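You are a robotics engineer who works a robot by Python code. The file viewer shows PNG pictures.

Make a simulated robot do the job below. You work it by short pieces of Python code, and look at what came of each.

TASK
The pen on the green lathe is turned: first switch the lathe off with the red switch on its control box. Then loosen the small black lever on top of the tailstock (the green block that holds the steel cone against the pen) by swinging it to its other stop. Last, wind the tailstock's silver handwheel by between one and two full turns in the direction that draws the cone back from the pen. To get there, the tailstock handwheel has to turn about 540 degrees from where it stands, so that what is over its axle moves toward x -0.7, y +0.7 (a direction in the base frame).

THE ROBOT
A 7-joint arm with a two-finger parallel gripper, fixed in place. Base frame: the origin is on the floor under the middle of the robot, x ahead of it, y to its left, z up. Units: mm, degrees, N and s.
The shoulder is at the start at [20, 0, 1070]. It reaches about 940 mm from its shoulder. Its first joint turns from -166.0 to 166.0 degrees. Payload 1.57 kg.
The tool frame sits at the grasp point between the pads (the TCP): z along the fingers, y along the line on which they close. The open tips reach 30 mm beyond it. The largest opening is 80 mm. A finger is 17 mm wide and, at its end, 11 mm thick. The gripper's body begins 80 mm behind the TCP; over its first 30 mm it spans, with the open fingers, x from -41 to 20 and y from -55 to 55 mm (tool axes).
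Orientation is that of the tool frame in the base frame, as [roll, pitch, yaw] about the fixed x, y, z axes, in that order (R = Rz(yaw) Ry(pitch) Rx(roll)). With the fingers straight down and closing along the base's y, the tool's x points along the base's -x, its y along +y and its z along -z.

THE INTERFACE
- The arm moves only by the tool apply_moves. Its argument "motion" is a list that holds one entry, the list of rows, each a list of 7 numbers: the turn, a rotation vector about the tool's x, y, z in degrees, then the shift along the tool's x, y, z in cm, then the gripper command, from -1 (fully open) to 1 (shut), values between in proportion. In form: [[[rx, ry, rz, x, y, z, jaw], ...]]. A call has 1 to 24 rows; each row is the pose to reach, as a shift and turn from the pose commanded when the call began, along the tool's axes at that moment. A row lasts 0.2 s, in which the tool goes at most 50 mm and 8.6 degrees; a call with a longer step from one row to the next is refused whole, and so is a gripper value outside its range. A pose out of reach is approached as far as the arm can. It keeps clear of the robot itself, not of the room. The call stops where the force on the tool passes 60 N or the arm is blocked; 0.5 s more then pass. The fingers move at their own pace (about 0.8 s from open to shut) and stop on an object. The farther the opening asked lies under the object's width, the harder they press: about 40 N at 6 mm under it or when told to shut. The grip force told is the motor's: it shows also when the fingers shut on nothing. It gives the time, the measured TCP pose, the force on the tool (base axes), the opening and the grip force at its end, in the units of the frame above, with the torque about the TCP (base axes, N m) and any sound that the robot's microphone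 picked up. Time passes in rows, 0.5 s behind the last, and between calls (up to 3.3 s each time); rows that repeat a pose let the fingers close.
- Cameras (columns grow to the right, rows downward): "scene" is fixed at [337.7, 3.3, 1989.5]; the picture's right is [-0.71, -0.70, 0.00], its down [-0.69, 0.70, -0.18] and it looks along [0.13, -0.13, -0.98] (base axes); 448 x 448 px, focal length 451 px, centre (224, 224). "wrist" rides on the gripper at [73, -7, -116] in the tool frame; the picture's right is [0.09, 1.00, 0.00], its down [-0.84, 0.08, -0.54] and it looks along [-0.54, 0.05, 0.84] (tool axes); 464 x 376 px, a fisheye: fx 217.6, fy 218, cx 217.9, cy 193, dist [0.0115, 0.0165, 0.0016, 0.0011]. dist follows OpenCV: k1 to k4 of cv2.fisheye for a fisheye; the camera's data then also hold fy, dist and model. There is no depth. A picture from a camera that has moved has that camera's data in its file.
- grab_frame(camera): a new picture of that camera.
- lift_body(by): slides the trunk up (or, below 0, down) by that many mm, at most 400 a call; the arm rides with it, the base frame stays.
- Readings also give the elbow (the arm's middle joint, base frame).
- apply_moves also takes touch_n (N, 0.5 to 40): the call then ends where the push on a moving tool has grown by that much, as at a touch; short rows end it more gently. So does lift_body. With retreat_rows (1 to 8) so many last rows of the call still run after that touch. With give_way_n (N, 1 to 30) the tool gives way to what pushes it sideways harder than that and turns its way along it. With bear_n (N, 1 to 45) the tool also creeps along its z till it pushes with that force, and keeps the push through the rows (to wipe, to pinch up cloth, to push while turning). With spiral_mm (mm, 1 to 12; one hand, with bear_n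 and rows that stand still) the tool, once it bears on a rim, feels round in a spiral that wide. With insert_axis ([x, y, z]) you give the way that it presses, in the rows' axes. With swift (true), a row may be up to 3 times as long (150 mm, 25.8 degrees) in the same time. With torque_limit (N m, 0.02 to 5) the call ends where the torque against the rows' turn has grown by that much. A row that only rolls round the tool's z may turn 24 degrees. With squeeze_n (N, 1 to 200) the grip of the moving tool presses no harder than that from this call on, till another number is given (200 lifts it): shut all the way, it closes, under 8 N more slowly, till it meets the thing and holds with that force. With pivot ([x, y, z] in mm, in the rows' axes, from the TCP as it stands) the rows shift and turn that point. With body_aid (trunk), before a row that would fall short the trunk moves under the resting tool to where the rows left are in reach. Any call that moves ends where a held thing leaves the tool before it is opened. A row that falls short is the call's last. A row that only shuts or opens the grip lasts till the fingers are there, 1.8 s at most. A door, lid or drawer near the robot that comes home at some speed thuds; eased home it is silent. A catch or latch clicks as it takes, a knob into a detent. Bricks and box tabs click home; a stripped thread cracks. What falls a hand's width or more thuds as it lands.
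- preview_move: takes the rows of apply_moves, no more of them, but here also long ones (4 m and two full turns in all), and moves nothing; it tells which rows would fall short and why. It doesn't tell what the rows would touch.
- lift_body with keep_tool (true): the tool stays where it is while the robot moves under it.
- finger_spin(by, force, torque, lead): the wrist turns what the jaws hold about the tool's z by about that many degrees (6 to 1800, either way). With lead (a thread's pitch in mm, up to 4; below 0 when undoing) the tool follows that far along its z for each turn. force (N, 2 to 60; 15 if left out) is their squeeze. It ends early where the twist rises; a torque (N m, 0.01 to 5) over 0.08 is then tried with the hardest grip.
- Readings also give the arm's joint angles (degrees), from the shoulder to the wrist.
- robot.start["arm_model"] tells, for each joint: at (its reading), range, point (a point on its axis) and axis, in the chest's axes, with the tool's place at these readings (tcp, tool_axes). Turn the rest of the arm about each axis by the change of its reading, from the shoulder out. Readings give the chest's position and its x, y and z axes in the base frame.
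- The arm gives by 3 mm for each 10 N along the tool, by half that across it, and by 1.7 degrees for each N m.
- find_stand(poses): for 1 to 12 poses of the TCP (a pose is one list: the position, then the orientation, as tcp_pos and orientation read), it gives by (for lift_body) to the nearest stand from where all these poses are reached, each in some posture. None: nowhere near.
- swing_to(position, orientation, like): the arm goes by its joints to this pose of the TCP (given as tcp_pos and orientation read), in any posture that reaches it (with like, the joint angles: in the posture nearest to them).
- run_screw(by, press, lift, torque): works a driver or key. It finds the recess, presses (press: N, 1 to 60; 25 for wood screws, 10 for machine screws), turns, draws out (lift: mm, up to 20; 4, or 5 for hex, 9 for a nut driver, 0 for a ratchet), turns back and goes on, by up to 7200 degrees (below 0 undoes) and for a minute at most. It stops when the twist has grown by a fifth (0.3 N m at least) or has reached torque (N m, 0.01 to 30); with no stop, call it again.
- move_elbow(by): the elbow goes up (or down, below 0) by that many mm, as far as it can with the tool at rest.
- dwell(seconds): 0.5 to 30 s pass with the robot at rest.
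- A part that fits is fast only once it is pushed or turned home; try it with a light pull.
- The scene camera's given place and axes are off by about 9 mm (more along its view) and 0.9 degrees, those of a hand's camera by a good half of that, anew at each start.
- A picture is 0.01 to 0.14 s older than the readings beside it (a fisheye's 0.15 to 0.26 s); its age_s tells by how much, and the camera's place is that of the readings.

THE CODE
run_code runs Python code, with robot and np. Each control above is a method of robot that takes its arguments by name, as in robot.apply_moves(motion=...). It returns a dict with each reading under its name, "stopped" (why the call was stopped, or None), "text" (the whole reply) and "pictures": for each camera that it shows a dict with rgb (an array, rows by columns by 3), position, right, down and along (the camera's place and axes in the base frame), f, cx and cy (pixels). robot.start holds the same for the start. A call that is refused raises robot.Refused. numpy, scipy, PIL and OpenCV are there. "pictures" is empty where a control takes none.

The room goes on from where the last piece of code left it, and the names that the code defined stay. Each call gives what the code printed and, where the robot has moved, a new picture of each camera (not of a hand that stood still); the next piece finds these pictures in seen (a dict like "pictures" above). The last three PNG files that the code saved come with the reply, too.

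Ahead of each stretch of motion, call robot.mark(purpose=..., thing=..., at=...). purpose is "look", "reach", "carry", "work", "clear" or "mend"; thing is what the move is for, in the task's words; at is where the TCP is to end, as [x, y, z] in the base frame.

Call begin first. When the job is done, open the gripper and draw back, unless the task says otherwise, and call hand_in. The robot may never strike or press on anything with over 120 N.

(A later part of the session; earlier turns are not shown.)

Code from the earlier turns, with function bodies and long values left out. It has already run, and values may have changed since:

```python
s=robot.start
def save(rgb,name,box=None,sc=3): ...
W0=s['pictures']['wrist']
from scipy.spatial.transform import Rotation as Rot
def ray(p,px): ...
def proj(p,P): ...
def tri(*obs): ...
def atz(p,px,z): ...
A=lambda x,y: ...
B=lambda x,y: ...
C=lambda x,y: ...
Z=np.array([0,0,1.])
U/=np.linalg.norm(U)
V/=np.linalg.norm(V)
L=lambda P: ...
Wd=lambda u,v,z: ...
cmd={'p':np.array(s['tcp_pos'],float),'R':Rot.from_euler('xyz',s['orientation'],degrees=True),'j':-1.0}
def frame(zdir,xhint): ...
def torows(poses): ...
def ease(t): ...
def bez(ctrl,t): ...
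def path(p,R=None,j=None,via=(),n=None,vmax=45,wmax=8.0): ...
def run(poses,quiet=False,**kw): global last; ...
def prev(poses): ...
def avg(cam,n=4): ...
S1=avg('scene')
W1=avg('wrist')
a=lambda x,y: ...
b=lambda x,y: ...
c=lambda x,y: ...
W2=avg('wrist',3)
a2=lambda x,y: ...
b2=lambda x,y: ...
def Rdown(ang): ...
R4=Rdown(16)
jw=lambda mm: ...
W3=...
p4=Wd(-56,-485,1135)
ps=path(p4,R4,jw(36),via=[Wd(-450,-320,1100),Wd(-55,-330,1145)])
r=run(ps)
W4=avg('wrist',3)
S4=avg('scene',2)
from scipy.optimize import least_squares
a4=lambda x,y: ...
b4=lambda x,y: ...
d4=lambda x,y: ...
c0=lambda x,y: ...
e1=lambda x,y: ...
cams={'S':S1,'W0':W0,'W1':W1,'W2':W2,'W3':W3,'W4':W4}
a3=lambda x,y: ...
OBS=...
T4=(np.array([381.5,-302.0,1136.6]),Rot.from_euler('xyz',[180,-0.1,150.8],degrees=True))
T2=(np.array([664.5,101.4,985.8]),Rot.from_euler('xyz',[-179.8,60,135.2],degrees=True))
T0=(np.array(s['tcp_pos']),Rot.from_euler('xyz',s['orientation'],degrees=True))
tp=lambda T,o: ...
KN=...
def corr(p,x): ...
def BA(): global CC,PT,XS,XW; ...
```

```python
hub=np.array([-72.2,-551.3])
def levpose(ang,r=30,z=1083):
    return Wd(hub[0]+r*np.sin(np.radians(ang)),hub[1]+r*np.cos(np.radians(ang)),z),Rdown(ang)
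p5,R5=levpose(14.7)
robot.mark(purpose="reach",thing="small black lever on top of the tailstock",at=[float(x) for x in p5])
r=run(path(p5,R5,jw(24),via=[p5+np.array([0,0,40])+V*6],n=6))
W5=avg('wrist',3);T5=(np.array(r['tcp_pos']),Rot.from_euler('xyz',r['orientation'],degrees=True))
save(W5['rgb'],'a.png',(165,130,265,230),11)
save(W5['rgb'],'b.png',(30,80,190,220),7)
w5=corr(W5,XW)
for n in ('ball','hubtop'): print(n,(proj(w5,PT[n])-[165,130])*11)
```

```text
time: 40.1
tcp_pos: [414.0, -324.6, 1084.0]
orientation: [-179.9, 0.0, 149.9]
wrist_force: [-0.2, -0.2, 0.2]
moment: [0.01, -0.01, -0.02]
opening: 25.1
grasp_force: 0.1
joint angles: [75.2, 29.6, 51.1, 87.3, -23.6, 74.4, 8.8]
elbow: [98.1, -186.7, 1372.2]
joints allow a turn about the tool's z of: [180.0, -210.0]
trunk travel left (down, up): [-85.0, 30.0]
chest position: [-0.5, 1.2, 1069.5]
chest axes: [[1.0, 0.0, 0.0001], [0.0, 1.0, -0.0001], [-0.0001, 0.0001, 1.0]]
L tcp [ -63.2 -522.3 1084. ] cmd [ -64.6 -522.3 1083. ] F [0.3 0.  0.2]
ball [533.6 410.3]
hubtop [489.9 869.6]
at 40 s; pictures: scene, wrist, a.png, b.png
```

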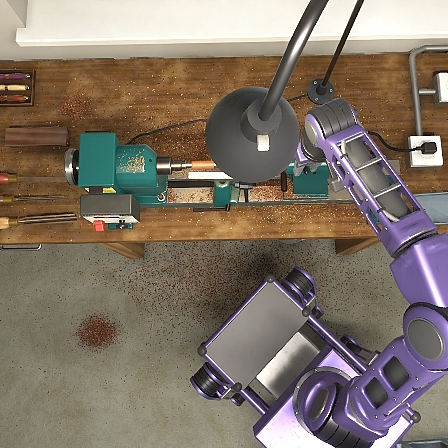

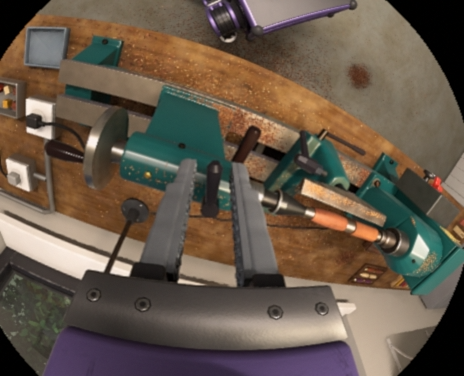

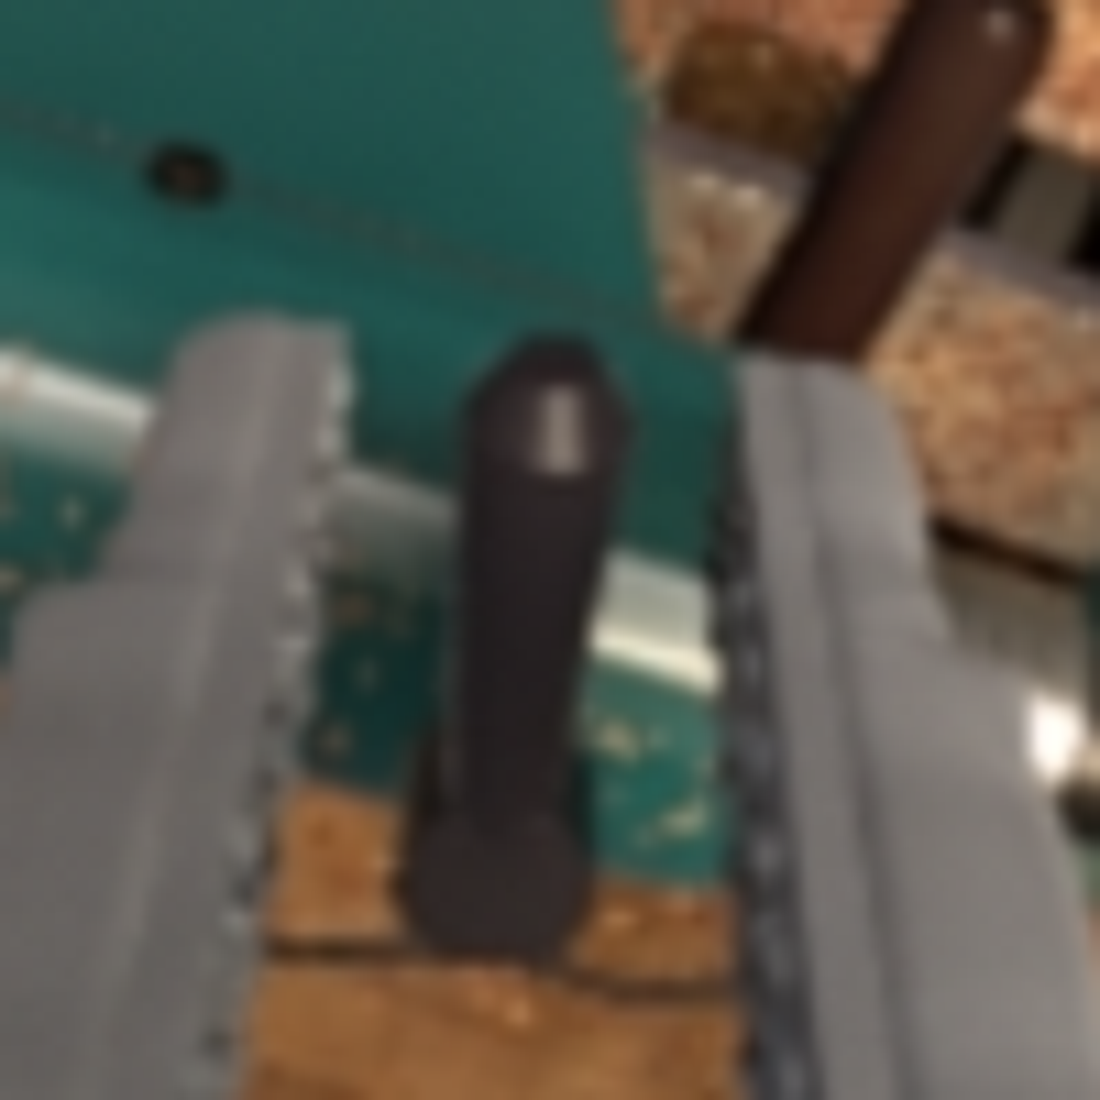

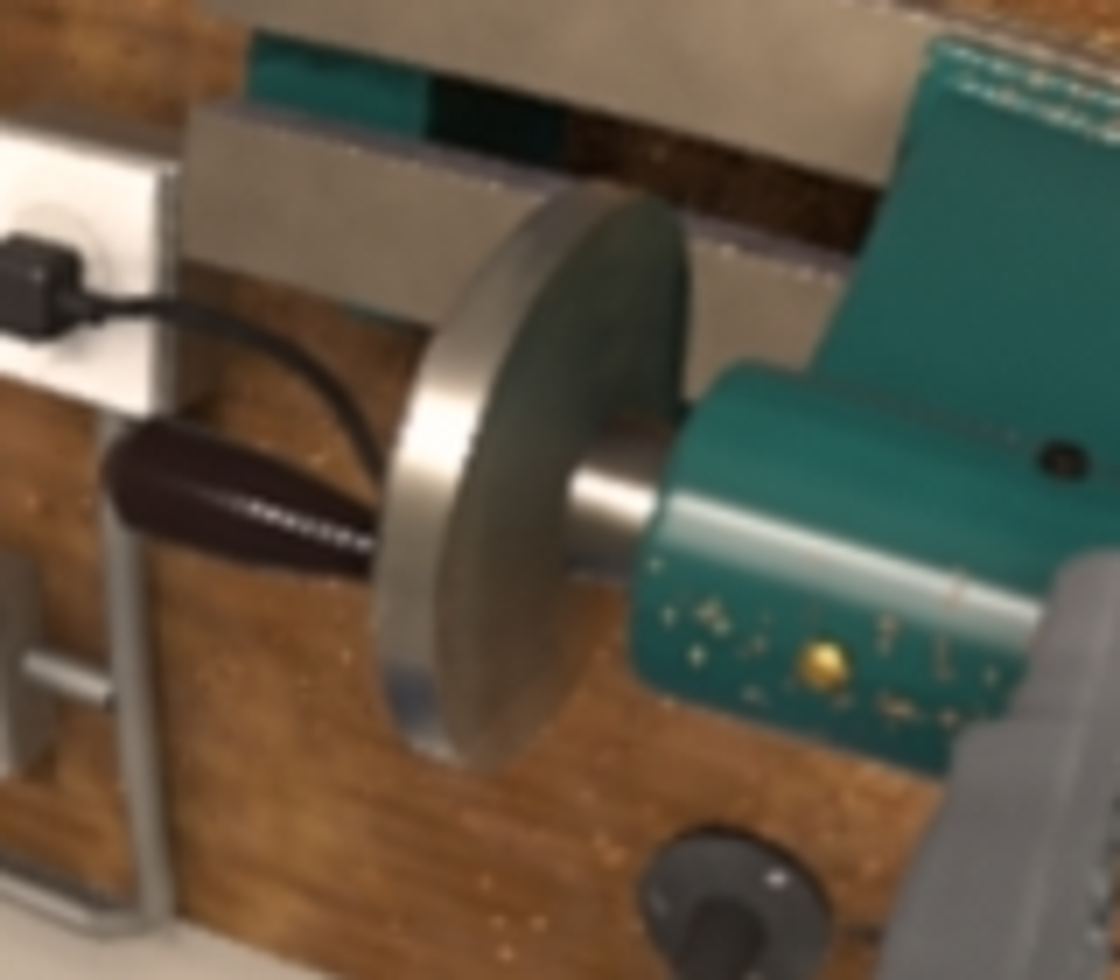

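```python
a5=lambda x,y:(165+x/11,130+y/11)
b5=lambda x,y:(30+x/7,80+y/7)
cams['W5']=W5
OBS['ball']['W5']=a5(548,420);OBS['hubtop']['W5']=a5(495,885);OBS['dot']['W5']=a5(187,175);OBS['chip']['W5']=b5(822,666);OBS['chip'].pop('W4');OBS['tsbase']['W5']=b5(933,40);OBS['crankend']['W5']=b5(138,475);OBS['chip2']['W5']=b5(710,613)
import io,contextlib
with contextlib.redirect_stdout(io.StringIO()): BA()
for n in ('ball','hubtop','chip','crankend'): print(n,L(PT[n]))
hub=np.array([L(PT['hubtop'])[0],-551.3])
robot.mark(purpose="work",thing="small black lever on top of the tailstock",at=[float(x) for x in levpose(40)[0]])
r=run([(cmd['p'],cmd['R'],1.0)],squeeze_n=18)
r=run([(*levpose(x),1.0) for x in (17,20,24,28,32,36,40)],touch_n=14)
W6=avg('wrist',1)
save(W6['rgb'],'a.png',(135,110,295,250),6)
```

```text
ball [ -63.  -513.9 1070.4]
hubtop [ -72.6 -552.2 1064.8]
chip [ -15.5 -550.9 1044.9]
crankend [  82.9 -552.  1048.8]
time: 41.2
tcp_pos: [414.0, -324.3, 1083.9]
orientation: [-179.9, 0.0, 149.9]
wrist_force: [-2.2, 2.4, 0.0]
mean force: [-0.37, 0.6, -0.09]
moment: [0.0, -0.01, 0.0]
opening: 10.0
grasp_force: 22.1
joint angles: [75.1, 29.7, 51.1, 87.3, -23.6, 74.4, 8.8]
elbow: [98.1, -186.7, 1372.2]
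joints allow a turn about the tool's z of: [180.0, -210.0]
trunk travel left (down, up): [-85.0, 30.0]
chest position: [-0.7, 1.4, 1069.5]
chest axes: [[1.0, 0.0, 0.0002], [0.0, 1.0, -0.0002], [-0.0002, 0.0002, 1.0]]
L tcp [ -63.4 -522.1 1083.9] cmd [ -64.6 -522.3 1083. ] F [-0.1  3.3  0. ]
time: 43.0
tcp_pos: [410.1, -334.2, 1084.3]
orientation: [179.8, 0.1, 174.8]
wrist_force: [-0.7, 3.2, -0.3]
moment: [-0.03, -0.01, 0.04]
opening: 10.0
grasp_force: 22.1
joint angles: [79.1, 32.7, 56.7, 86.2, -27.6, 76.1, -14.7]
elbow: [88.9, -203.6, 1366.3]
joints allow a turn about the tool's z of: [210.0, -180.0]
trunk travel left (down, up): [-85.0, 30.0]
chest position: [-0.5, 1.4, 1069.6]
chest axes: [[1.0, 0.0, 0.0], [0.0, 1.0, -0.0003], [0.0, 0.0003, 1.0]]
L tcp [ -53.7 -526.3 1084.3] cmd [ -53.3 -528.3 1083. ] F [-1.8  2.8 -0.3]
at 43 s; pictures: scene, wrist, a.png
```

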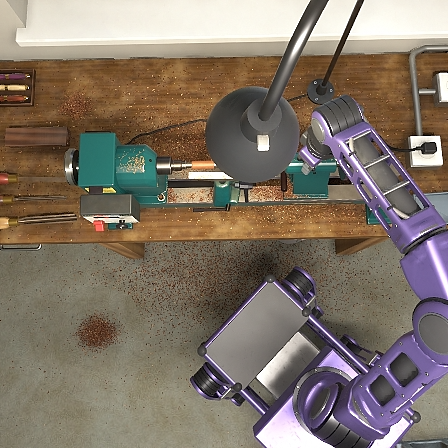

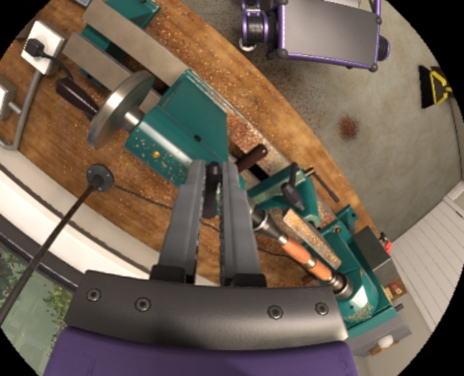

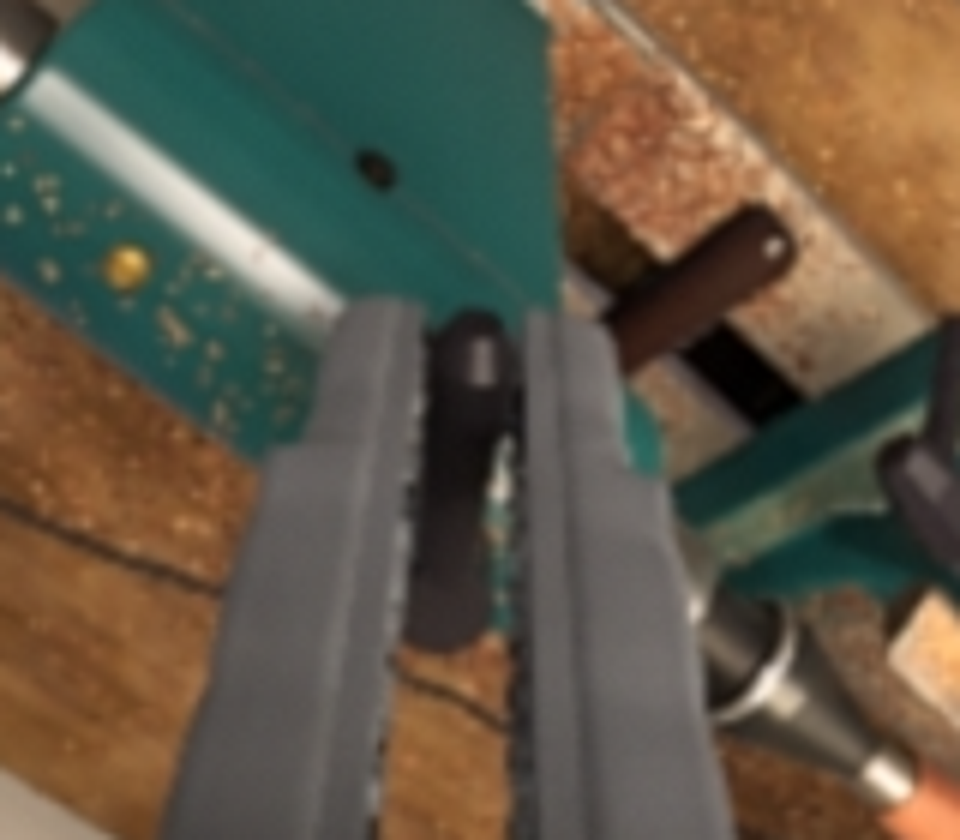

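```python
hub=np.array([-72.3,-550.8])
ps=[(*levpose(x),1.0) for x in np.arange(44,137,4)]
robot.mark(purpose="work",thing="small black lever on top of the tailstock",at=[float(x) for x in levpose(105)[0]])
r=run(ps,touch_n=9)
print('angle',(r['orientation'][2]-135)%360)
W7=avg('wrist',2)
save(W7['rgb'],'a.png',(115,30,315,250),5)
```

```text
time: 46.3
tcp_pos: [417.7, -356.0, 1083.8]
orientation: [179.7, 0.2, -136.4]
wrist_force: [-0.9, 1.9, -0.2]
moment: [-0.02, 0.0, -0.3]
opening: 11.2
grasp_force: 15.7
joint angles: [81.7, 40.7, 65.5, 81.2, -36.4, 81.6, -60.0]
elbow: [88.0, -241.9, 1334.3]
joints allow a turn about the tool's z of: [260.0, -130.0]
trunk travel left (down, up): [-85.0, 30.0]
chest position: [-0.5, 1.3, 1069.8]
chest axes: [[1.0, 0.0, 0.0], [0.0, 1.0, -0.0001], [0.0, 0.0001, 1.0]]
stopped in row 14: the force on the tool changed by as much as was asked; the commanded pose now lies on the row's line, as far along as the tool got
STOPPED stopped in row 14: the force on the tool changed by as much as was asked; the commanded pose now lies on the row's line, as far along as the tool got
L tcp [ -43.6 -547.1 1083.8] cmd [ -43.6 -547.1 1083.8] F [-0.7  2.  -0.2]
angle 88.60000000000002
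at 46 s; pictures: scene, wrist, a.png
```

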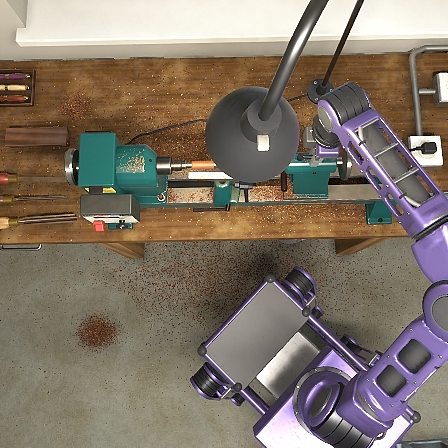

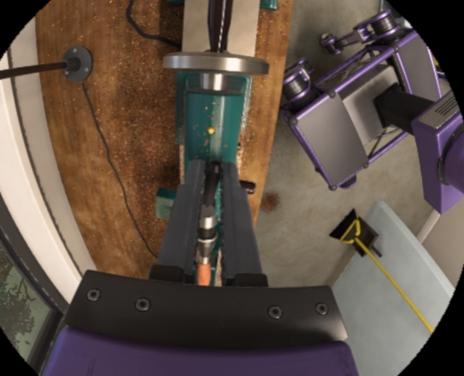

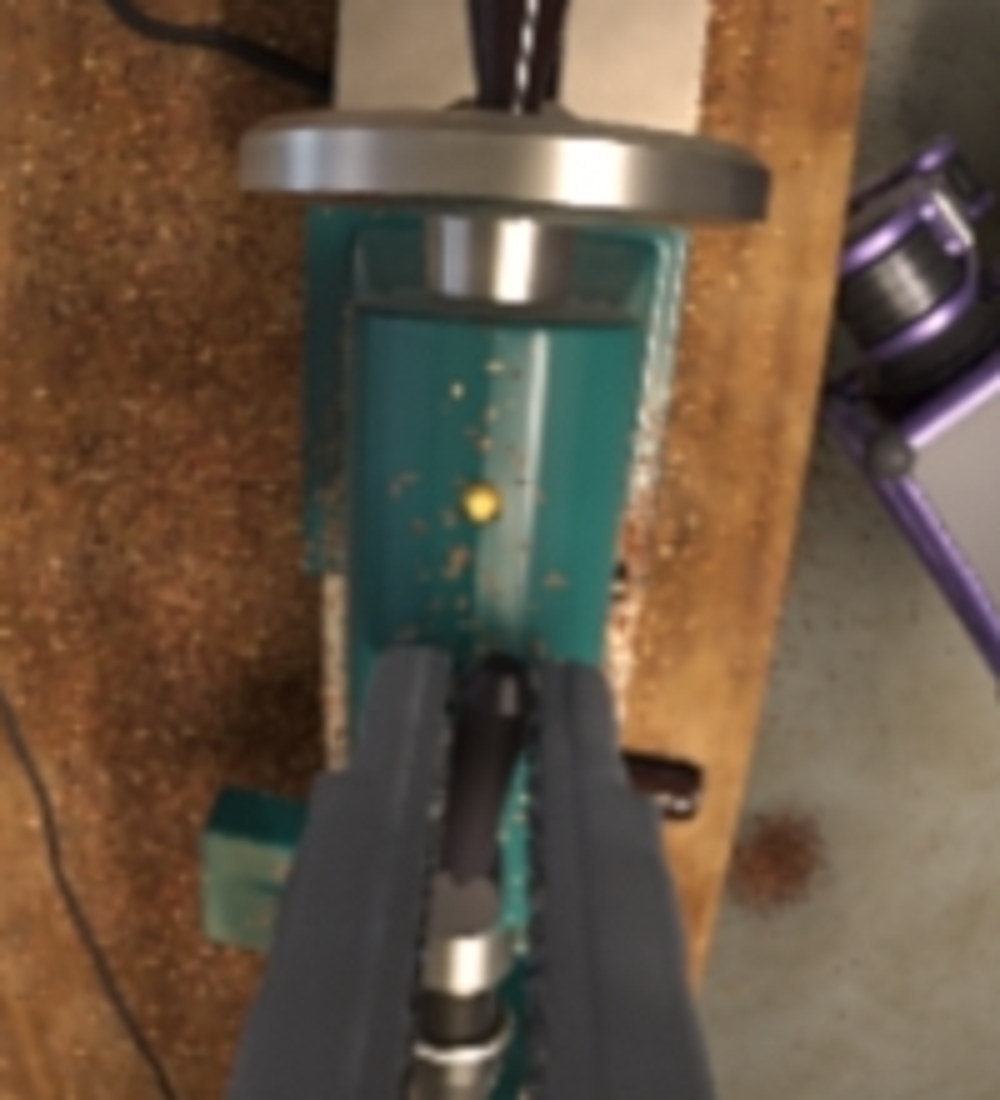

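```python
save(W7['rgb'],'a.png',(155,0,285,140),9)
save(W6['rgb'],'b.png',(40,55,180,175),8)
```

```text
at 46 s; pictures: a.png, b.png
```

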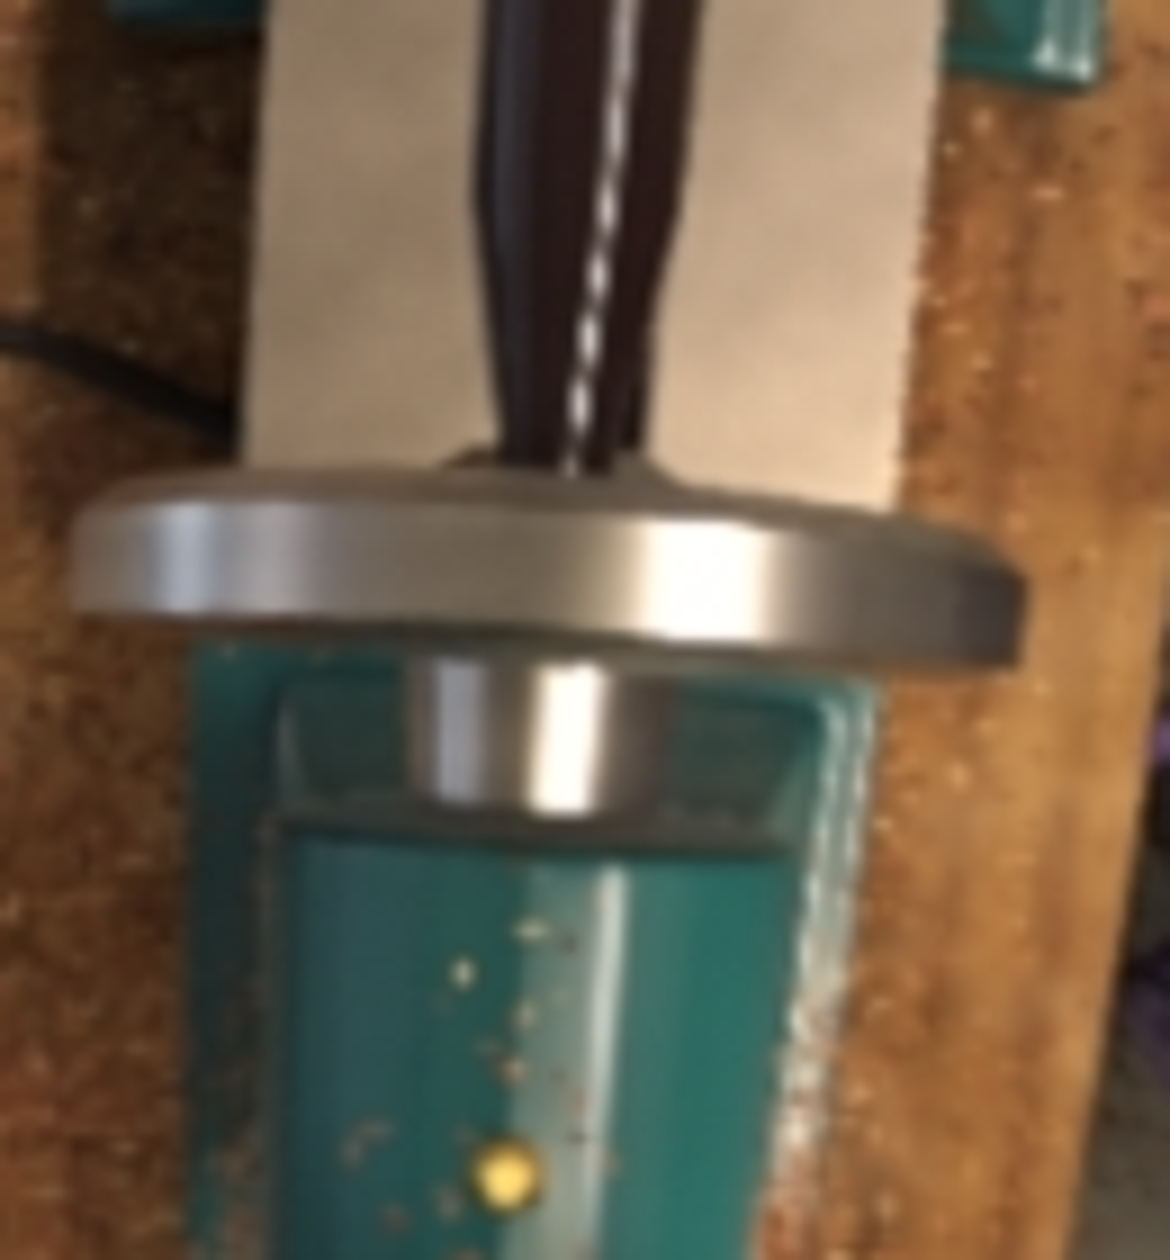

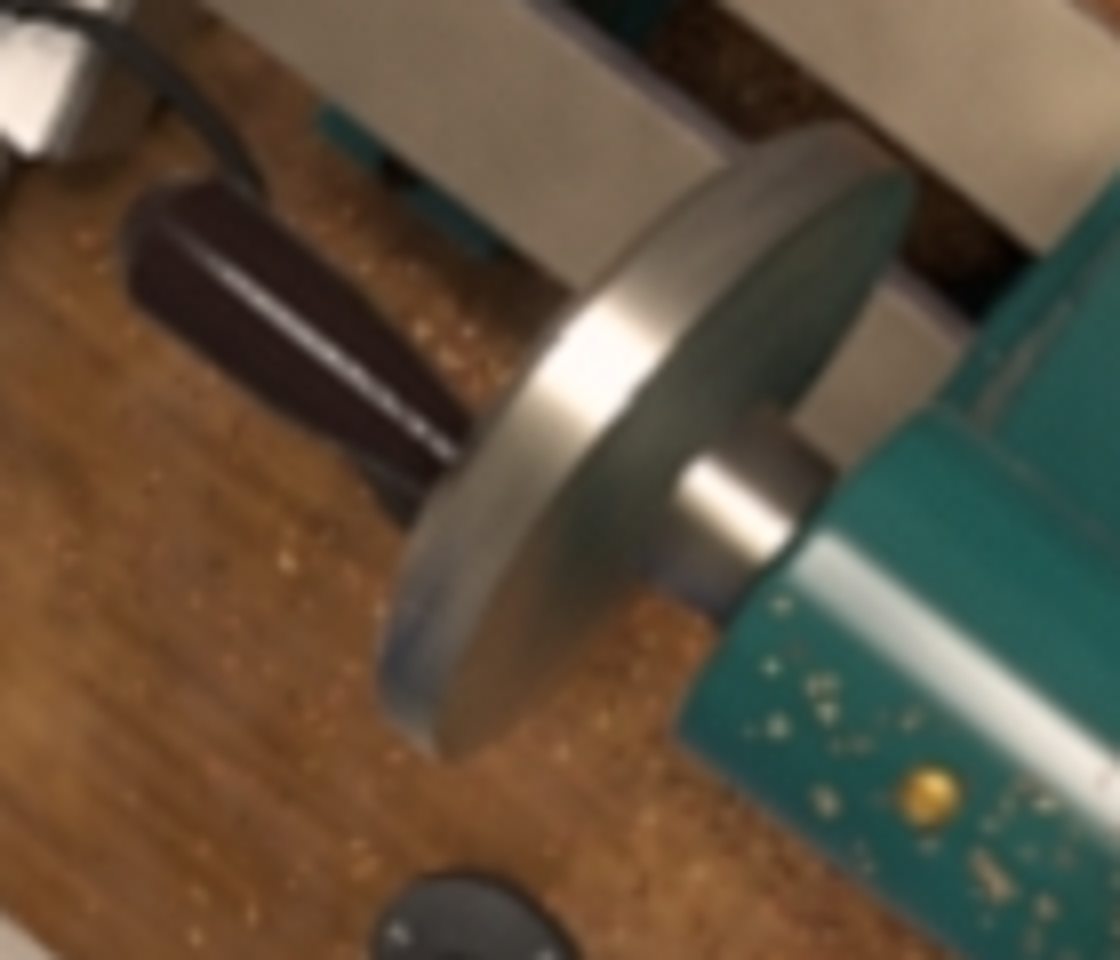

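```python
a7=lambda x,y:(155+x/9,y/9)
b6=lambda x,y:(40+x/8,55+y/8)
cams['W6']=W6;cams['W7']=W7
OBS['chip'].update(W6=b6(930,797),W7=a7(506,1178))
OBS['chip3']={'W4':b4(903,743),'W5':b5(698,655),'W6':b6(778,726),'W7':a7(462,971),'S':c(534,224)}
OBS['chip4']={'W4':b4(853,637),'W5':b5(657,564),'W6':b6(783,602)}
OBS['crankend']['W6']=b6(172,235)
OBS['dot']['W6']=(135+376/6,110+170/6)
OBS['hubtop']['W6']=(135+447/6,110+610/6)
OBS['hubtop']['W7']=(115+462/5,30+905/5)
OBS['pile']['W7']=(115+778/5,30+860/5)
OBS['basecorner']['W7']=(115+889/5,30+457/5)
BA()
def circ(u,v,z,r,n=720):
    t=np.linspace(0,2*np.pi,n);return np.array([Wd(u,v+r*np.sin(x),z+r*np.cos(x)) for x in t])
# edge of the wheel's inner face
E={'W5':[b5(*q) for q in [(640,193),(680,225),(690,300),(687,380),(545,660),(510,750),(475,770),(440,700),(437,600),(460,480),(500,365),(570,245)]],
'W6':[b6(*q) for q in [(895,173),(915,200),(880,290),(820,385),(620,610),(520,715),(450,757),(440,700),(480,590),(560,465),(680,325),(790,225)]],
'W4':[b4(*q) for q in [(825,180),(860,220),(857,320),(835,420),(720,700),(670,815),(620,865),(600,780),(612,650),(660,490),(720,335),(780,220)]]}
def hitu(p,px,u):
    o,d=ray(p,px);return L(o+d*(u-o@U)/(d@U))
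def res(x):
    r=[]
    for k,l in E.items():
        pp=np.array([proj(CC[k],q) for q in circ(*x,n=181)])
        for q in l:
            a_,b_=pp[:-1],pp[1:];t=np.clip(((q-a_)*(b_-a_)).sum(1)/((b_-a_)**2).sum(1),0,1)
            r.append(np.min(np.linalg.norm(a_+t[:,None]*(b_-a_)-q,axis=1)))
    for k,q in [('W7',a7(70,580)),('W7',a7(1026,620)),('S',c(730,98)),('S',c(700,497))]:
        o,d=ray(CC[k],q);n=np.cross(d,U);n/=np.linalg.norm(n);r.append((abs((Wd(*x[:3])-o)@n)-x[3])*(2 if k=='W7' else .7))
    return r
o=least_squares(res,[28,-551,1022,40]);print('wheel',o.x,np.round(o.fun,1))
# crank: tangent planes
Tn=[('W7',a7(474,180)),('W7',a7(688,190)),('W6',b6(345,275)),('W6',b6(262,402)),('W5',b5(270,460)),('W5',b5(240,566)),('W4',b4(330,618)),('S',c(940,214)),('S',c(940,281))]
def res2(x):
    r=[]
    for k,q in Tn:
        o,d=ray(CC[k],q);n=np.cross(d,U);n/=np.linalg.norm(n);r.append((abs((Wd(65,*x[:2])-o)@n)-x[2])*(0.4 if k=='S' else 1))
    return r
o2=least_squares(res2,[-551,1050,7]);print('crank',o2.x,np.round(o2.fun,1))
print('outer face',L(atz(CC['W7'],a7(560,512),o.x[2]+o.x[3])))
```

```text
[-0.34, 0.1, 0.82, -3.14, -1.61, -12.07] [0.02, -0.49, -0.06, 5.06, -1.1, -0.7] rms 1.2022334314115057
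ball [ -62.4 -514.  1070.2] {'S': 0.3, 'W0': 0.1, 'W1': 0.1, 'W4': 0.8, 'W5': 0.5}
hubtop [ -71.9 -550.6 1066.2] {'S': 0.4, 'W0': 0.3, 'W1': 1.0, 'W4': 0.7, 'W5': 1.0, 'W6': 1.9, 'W7': 0.3}
dot [ -34.4 -527.1 1018.4] {'S': 0.2, 'W0': 0.4, 'W1': 0.2, 'W5': 0.8, 'W6': 1.0}
chip [ -14.8 -551.  1044.8] {'S': 0.1, 'W0': 0.2, 'W5': 0.2, 'W6': 0.4, 'W7': 0.1}
chip2 [   0.9 -550.1 1041.8] {'S': 0.2, 'W0': 0.7, 'W4': 0.2, 'W5': 0.4}
pen_l [-310.1 -551.  1022.6] {'S': 0.2, 'W0': 0.0, 'W1': 0.2}
pen_r [-189.4 -549.8 1023.1] {'W0': 1.0, 'W1': 0.1, 'W4': 0.3}
pen_m [-260.  -549.8 1024. ] {'S': 0.7, 'W0': 0.5, 'W1': 0.7, 'W4': 0.3}
tsbase [  24.1 -500.6  883. ] {'S': 0.5, 'W0': 0.8, 'W4': 0.7, 'W5': 0.7}
lampbase [  63.4 -871.   725.9] {'S': 0.6, 'W4': 0.8}
crankend [  86.3 -554.9 1045.3] {'S': 1.4, 'W4': 1.1, 'W5': 0.6, 'W6': 3.3}
biglever [ -98.8 -501.7  982.2] {'S': 0.4, 'W0': 0.3, 'W1': 0.1, 'W4': 0.4}
panel bot L [-570.6 -447.6  888.1] {'S': 0.6, 'W1': 0.4, 'W2': 0.4, 'W3': 1.0}
panel bot R [-453.8 -446.9  888.4] {'S': 0.6, 'W1': 0.4, 'W3': 0.2}
screwL [-567.1 -451.9  890.4] {'W1': 0.1, 'W2': 0.5, 'W3': 0.6}
dispBR [-487.1 -450.8  952.3] {'W1': 0.5, 'W2': 0.3, 'W3': 0.8}
dispTR [-487.1 -449.6  969.6] {'W1': 0.2, 'W2': 0.2, 'W3': 0.4}
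dispBL [-546.9 -450.5  952.7] {'W1': 0.1, 'W2': 0.6, 'W3': 0.5}
boxTFR [-453.5 -447.2  992.2] {'S': 0.0, 'W1': 0.0}
boxTFL [-569.6 -449.   991.3] {'S': 0.2, 'W1': 0.1}
bolt [-399.8 -509.9  889.2] {'S': 0.2, 'W1': 0.1}
pile [-793.4 -135.7    0.3] {'S': 0.4, 'W0': 0.2, 'W4': 0.9, 'W7': 0.8}
basecorner [-101.  -317.2  584.2] {'S': 0.4, 'W0': 0.6, 'W7': 0.5}
basecorner2 [-313.9 -104.1  581.6] {'S': 0.2, 'W0': 0.3}
chip3 [   1.6 -556.2 1043. ] {'W4': 0.2, 'W5': 0.3, 'W6': 0.8, 'W7': 1.0, 'S': 3.8}
chip4 [   9.6 -547.6 1039.5] {'W4': 0.2, 'W5': 0.1, 'W6': 0.2}
W4 [3.1 1.3]
W4 [1.5 1.7]
W2 [-1.2  2.5]
S [-0.5  0.2]
W0 [0.7 0.7]
W0 [-2.9 -0.6]
wheel [  30.4 -550.9 1019.7   40.6] [0.2 0.1 0.1 0.8 5.5 1.2 0.5 0.8 1.  1.2 1.1 0.7 0.8 1.5 0.4 1.4 0.6 1.3
 1.8 0.  1.2 1.5 1.4 1.1 0.2 0.1 0.1 0.  1.7 0.8 0.5 1.1 0.9 1.3 1.1 0.3
 0.7 1.  0.1 0. ]
crank [-550.4 1052.9    6.8] [ 0.4  0.8 -1.5  1.9  0.8 -0.8 -1.4 -0.2  0.1]
outer face [  38.2 -550.  1060.2]
at 46 s; pictures: none, as the robot has not moved
```

```python
R8=Rdown(90)
p8=Wd(-25,-548,1120)
robot.mark(purpose="clear",thing="small black lever on top of the tailstock",at=[float(x) for x in p8])
p7=cmd['p'].copy();R7=cmd['R']
first=[(p7,R7,jw(36))]
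cmd['j']=jw(36)
r=run(first+path(p8,R8,jw(36),via=[p7+Z*32],n=4))
W8=avg('wrist',2)
save(W8['rgb'],'a.png',(135,20,305,240),5)
w8=corr(W8,XW)
for ang in (75,80,85,90): print(ang,(proj(w8,Wd(-72+38.5*np.sin(np.radians(ang)),-551+38.5*np.cos(np.radians(ang)),1070.2))-[135,20])*5)
print((proj(w8,PT['hubtop'])-[135,20])*5,(proj(w8,PT['chip'])-[135,20])*5)
```

```text
time: 48.0
tcp_pos: [404.3, -369.7, 1119.8]
orientation: [179.8, 0.0, -134.4]
wrist_force: [-0.3, 0.0, -0.5]
moment: [-0.02, -0.01, -0.01]
opening: 36.1
grasp_force: 0.1
joint angles: [82.9, 39.2, 66.2, 76.6, -35.3, 86.3, -65.3]
elbow: [79.3, -233.1, 1337.5]
joints allow a turn about the tool's z of: [260.0, -120.0]
trunk travel left (down, up): [-85.0, 30.0]
chest position: [-0.5, 1.2, 1069.8]
chest axes: [[1.0, 0.0, 0.0], [0.0, 1.0, 0.0], [0.0, 0.0, 1.0]]
L tcp [ -24.5 -547.3 1119.8] cmd [ -25. -548. 1120.] F [ 0.2  0.2 -0.5]
75 [428.4 755.4]
80 [409.9 750. ]
85 [390.8 746. ]
90 [371.4 743.6]
[359.1 912.7] [384.4 592.7]
at 48 s; pictures: scene, wrist, a.png
```

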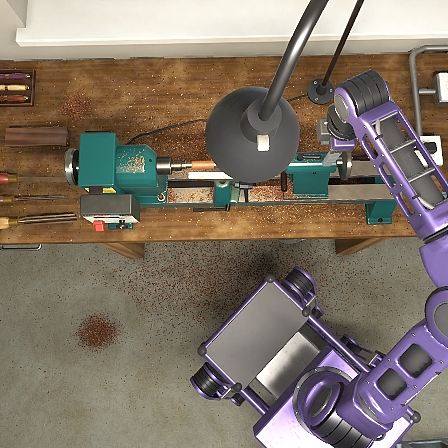

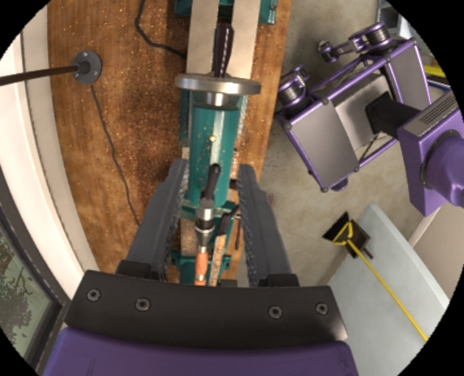

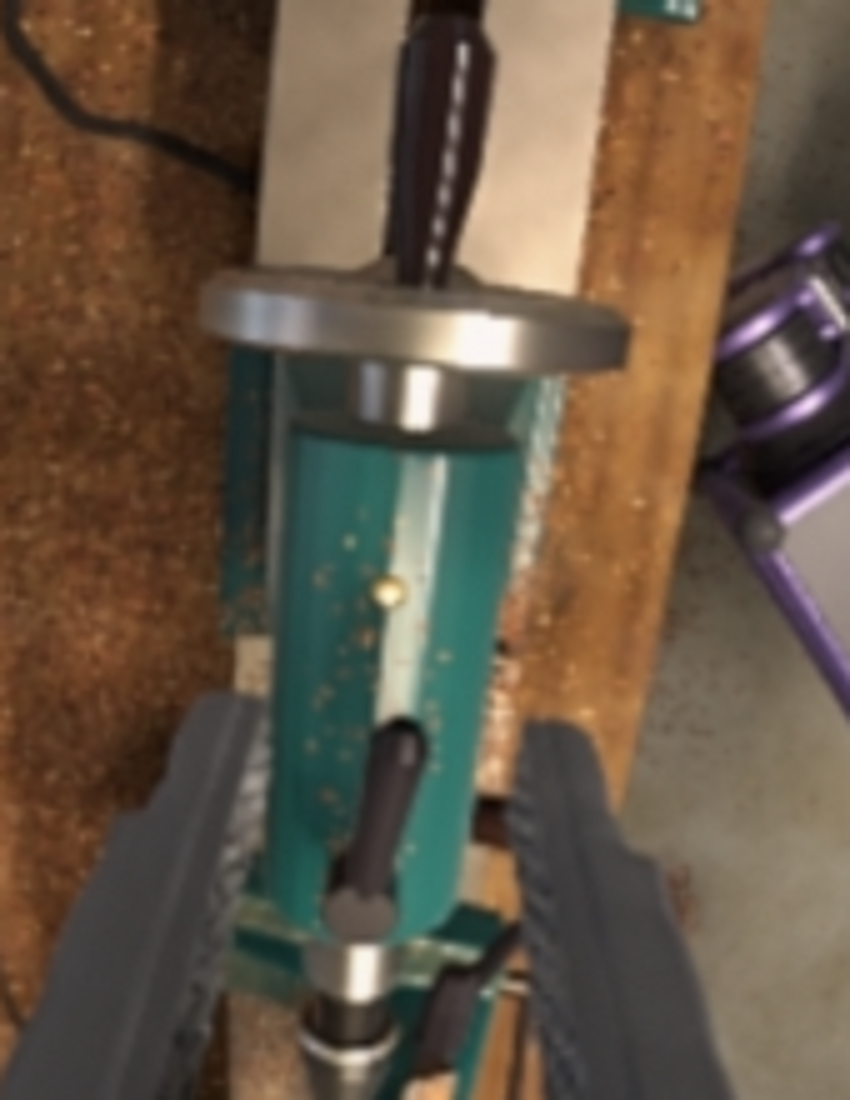

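```python
p9=Wd(70,-551.3,1059)
R9=Rdown(89.6)
robot.mark(purpose="reach",thing="tailstock's silver handwheel",at=[float(x) for x in p9])
ps=path(p9,R9,jw(36),via=[Wd(30,-550,1125),Wd(72,-551.3,1125)],n=8)
print(np.array([L(x[0]) for x in ps]))
r=run(ps)
W9=avg('wrist',3);T9=(np.array(r['tcp_pos']),Rot.from_euler('xyz',r['orientation'],degrees=True))
save(W9['rgb'],'a.png',(145,130,285,295),7)
w9=corr(W9,XW)
for q in [(86,-551,1052),(39,-551,1052),(39,-551,1021),(39,-551,1061),(39,-551,981),(39,-511,1021),(39,-591,1021)]: print(q,(proj(w9,Wd(*q))-[145,130])*7)
```

```text
[[ -13.4 -548.4 1121. ]
 [   4.6 -549.1 1121.9]
 [  25.  -549.8 1121. ]
 [  43.9 -550.4 1116.1]
 [  58.2 -550.9 1105.6]
 [  66.6 -551.2 1089.8]
 [  69.8 -551.3 1072.2]
 [  70.  -551.3 1059. ]]
time: 49.9
tcp_pos: [341.2, -440.8, 1058.9]
orientation: [179.7, 0.1, -134.6]
wrist_force: [-1.0, 0.5, -0.2]
moment: [-0.02, 0.01, -0.04]
opening: 36.1
grasp_force: 0.0
joint angles: [92.0, 43.3, 63.7, 81.1, -38.7, 79.6, -73.1]
elbow: [44.2, -258.8, 1322.3]
joints allow a turn about the tool's z of: [270.0, -110.0]
trunk travel left (down, up): [-85.0, 30.0]
chest position: [-0.5, 1.2, 1070.0]
chest axes: [[1.0, 0.0, 0.0], [0.0, 1.0, -0.0001], [0.0, 0.0001, 1.0]]
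L tcp [  70.4 -553.  1058.9] cmd [  70.  -551.3 1059. ] F [ 0.4  1.1 -0.2]
(86, -551, 1052) [496.7 259.5]
(39, -551, 1052) [456.6 655. ]
(39, -551, 1021) [464.  490.5]
(39, -551, 1061) [454.1 712.1]
(39, -551, 981) [471.4 334.2]
(39, -511, 1021) [779.9 515.3]
(39, -591, 1021) [145.1 463.9]
at 50 s; pictures: scene, wrist, a.png
```

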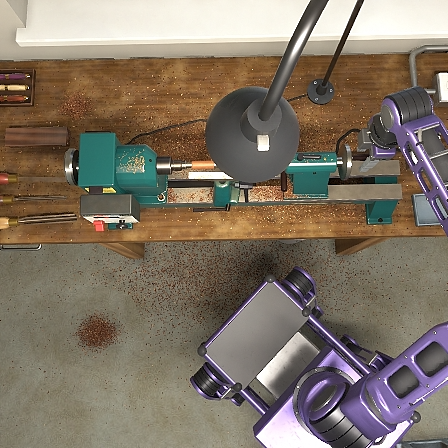

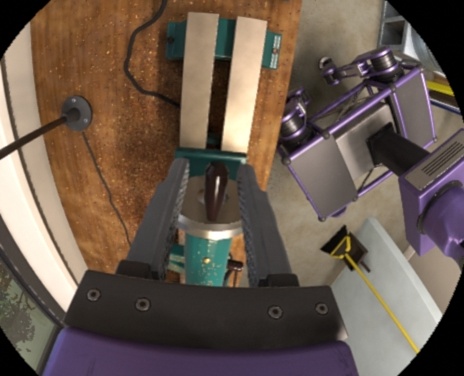

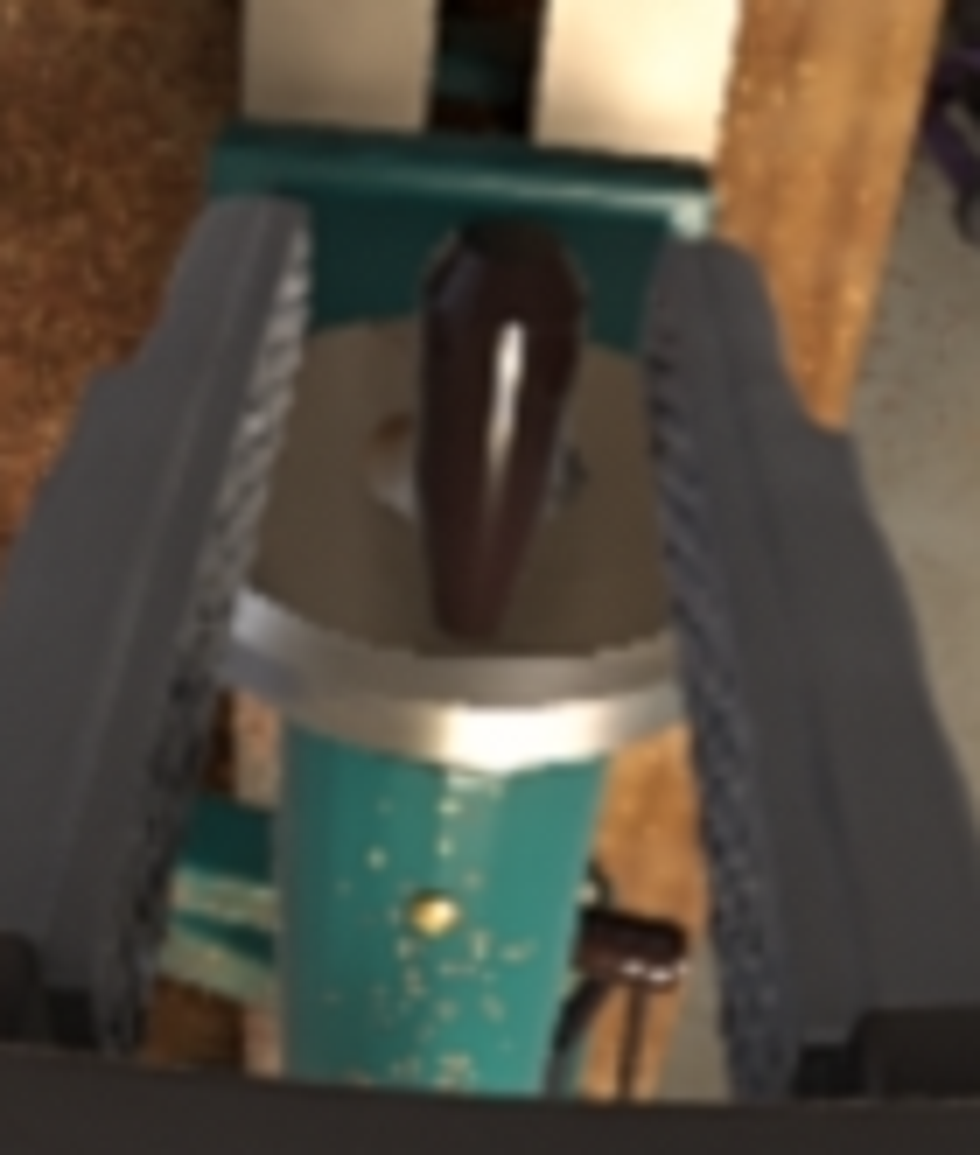

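```python
a9=lambda x,y:(145+x/7,130+y/7)
print((proj(w9,PT['chip'])-[145,130])*7)
for u in (39,41,42,43,44):
    print(u,[hitu(w9,a9(*q),u)[1:] for q in [(462,656),(475,317),(467,638),(468,612),(435,610),(503,614),(460,707)]])
```

```text
[428.5 919.3]
39 [array([-550.4, 1052.1]), array([-550.6,  975.6]), array([-550. , 1049.1]), array([-549.9, 1044.6]), array([-553.6, 1044.7]), array([-546. , 1044.5]), array([-550.4, 1060.2])]
41 [array([-550.5, 1054.4]), array([-550.7,  979.4]), array([-550.1, 1051.4]), array([-550., 1047.]), array([-553.7, 1047.1]), array([-546.2, 1046.9]), array([-550.5, 1062.3])]
42 [array([-550.6, 1055.6]), array([-550.7,  981.2]), array([-550.1, 1052.6]), array([-550.1, 1048.2]), array([-553.7, 1048.3]), array([-546.3, 1048.1]), array([-550.6, 1063.4])]
43 [array([-550.6, 1056.7]), array([-550.8,  983.1]), array([-550.2, 1053.8]), array([-550.2, 1049.5]), array([-553.7, 1049.6]), array([-546.4, 1049.4]), array([-550.6, 1064.5])]
44 [array([-550.7, 1057.9]), array([-550.8,  985. ]), array([-550.2, 1055. ]), array([-550.2, 1050.7]), array([-553.7, 1050.8]), array([-546.5, 1050.6]), array([-550.7, 1065.6])]
at 50 s; pictures: none, as the robot has not moved
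```

```python
rc=29.7;vc=-550.2;zc=1059-rc
crank=lambda th:Wd(70,vc+rc*np.sin(np.radians(th)),zc+rc*np.cos(np.radians(th)))
robot.mark(purpose="work",thing="tailstock's silver handwheel",at=[float(x) for x in crank(540)])
r=run([(crank(1),R9,jw(24)),(crank(1),R9,1.0)],squeeze_n=18)
Wg=r['pictures']['wrist']
print('grip',r['opening'],r['grasp_force'])
if 8<r['opening']<18 and r['grasp_force']>8:
    r=run([(crank(t),R9,1.0) for t in [7,17]+list(range(30,181,15))],touch_n=20)
W10=avg('wrist',2)
save(Wg['rgb'],'a.png',(145,130,285,295),6)
save(W10['rgb'],'b.png',(145,130,285,295),6)
```

```text
time: 51.4
tcp_pos: [339.6, -439.6, 1058.4]
orientation: [179.7, -0.1, -134.9]
wrist_force: [-0.7, -0.3, 0.4]
moment: [0.04, -0.05, 0.0]
opening: 15.7
grasp_force: 16.2
joint angles: [92.7, 43.5, 64.8, 81.5, -39.3, 79.8, -72.3]
elbow: [43.8, -262.1, 1322.3]
joints allow a turn about the tool's z of: [270.0, -110.0]
trunk travel left (down, up): [-85.0, 30.0]
chest position: [-0.5, 1.2, 1069.5]
chest axes: [[1.0, 0.0, 0.0], [0.0, 1.0, 0.0], [0.0, 0.0, 1.0]]
L tcp [  70.7 -551.  1058.4] cmd [  70.  -549.7 1059. ] F [0.7 0.3 0.4]
Traceback (most recent call last):
  File "code23", line 6, in <module>
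    Wg=r['pictures']['wrist']
       ~~~~~~~~~~~~~^^^^^^^^^
KeyError: 'wrist'
at 51 s; pictures: scene, wrist
```

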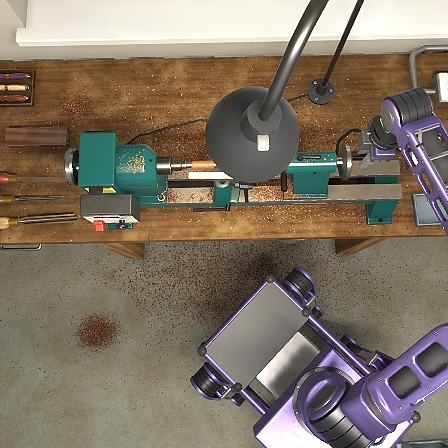

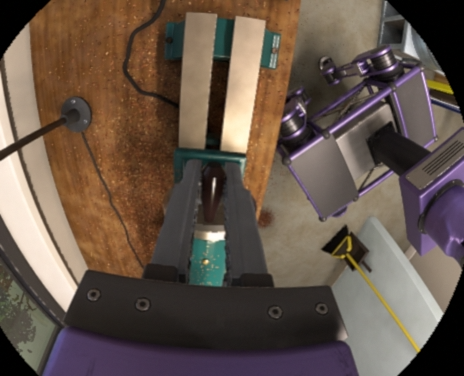

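```python
Wg=seen['wrist']
r=run([(crank(t),R9,1.0) for t in [7,17]+list(range(30,181,15))],touch_n=20)
W10=avg('wrist',2)
save(Wg['rgb'],'a.png',(145,130,285,295),6)
save(W10['rgb'],'b.png',(145,130,285,295),6)
```

```text
time: 54.9
tcp_pos: [318.3, -418.8, 1009.9]
orientation: [179.2, 0.0, -135.2]
wrist_force: [-3.5, 3.2, 0.7]
moment: [0.04, -0.04, -0.02]
opening: 15.4
grasp_force: 15.7
joint angles: [96.5, 42.3, 63.6, 92.4, -39.5, 71.5, -69.8]
elbow: [24.0, -255.2, 1323.8]
joints allow a turn about the tool's z of: [270.0, -120.0]
trunk travel left (down, up): [-85.0, 30.0]
chest position: [-0.6, 1.3, 1069.5]
chest axes: [[1.0, 0.0, 0.0001], [0.0, 1.0, -0.0002], [-0.0001, 0.0002, 1.0]]
stopped in row 11: the force on the tool changed by as much as was asked; the commanded pose now lies on the row's line, as far along as the tool got
STOPPED stopped in row 11: the force on the tool changed by as much as was asked; the commanded pose now lies on the row's line, as far along as the tool got
L tcp [  71.1 -521.2 1009.9] cmd [  71.1 -521.2 1009.9] F [0.2 4.7 0.7]
at 55 s; pictures: scene, wrist, a.png, b.png
```

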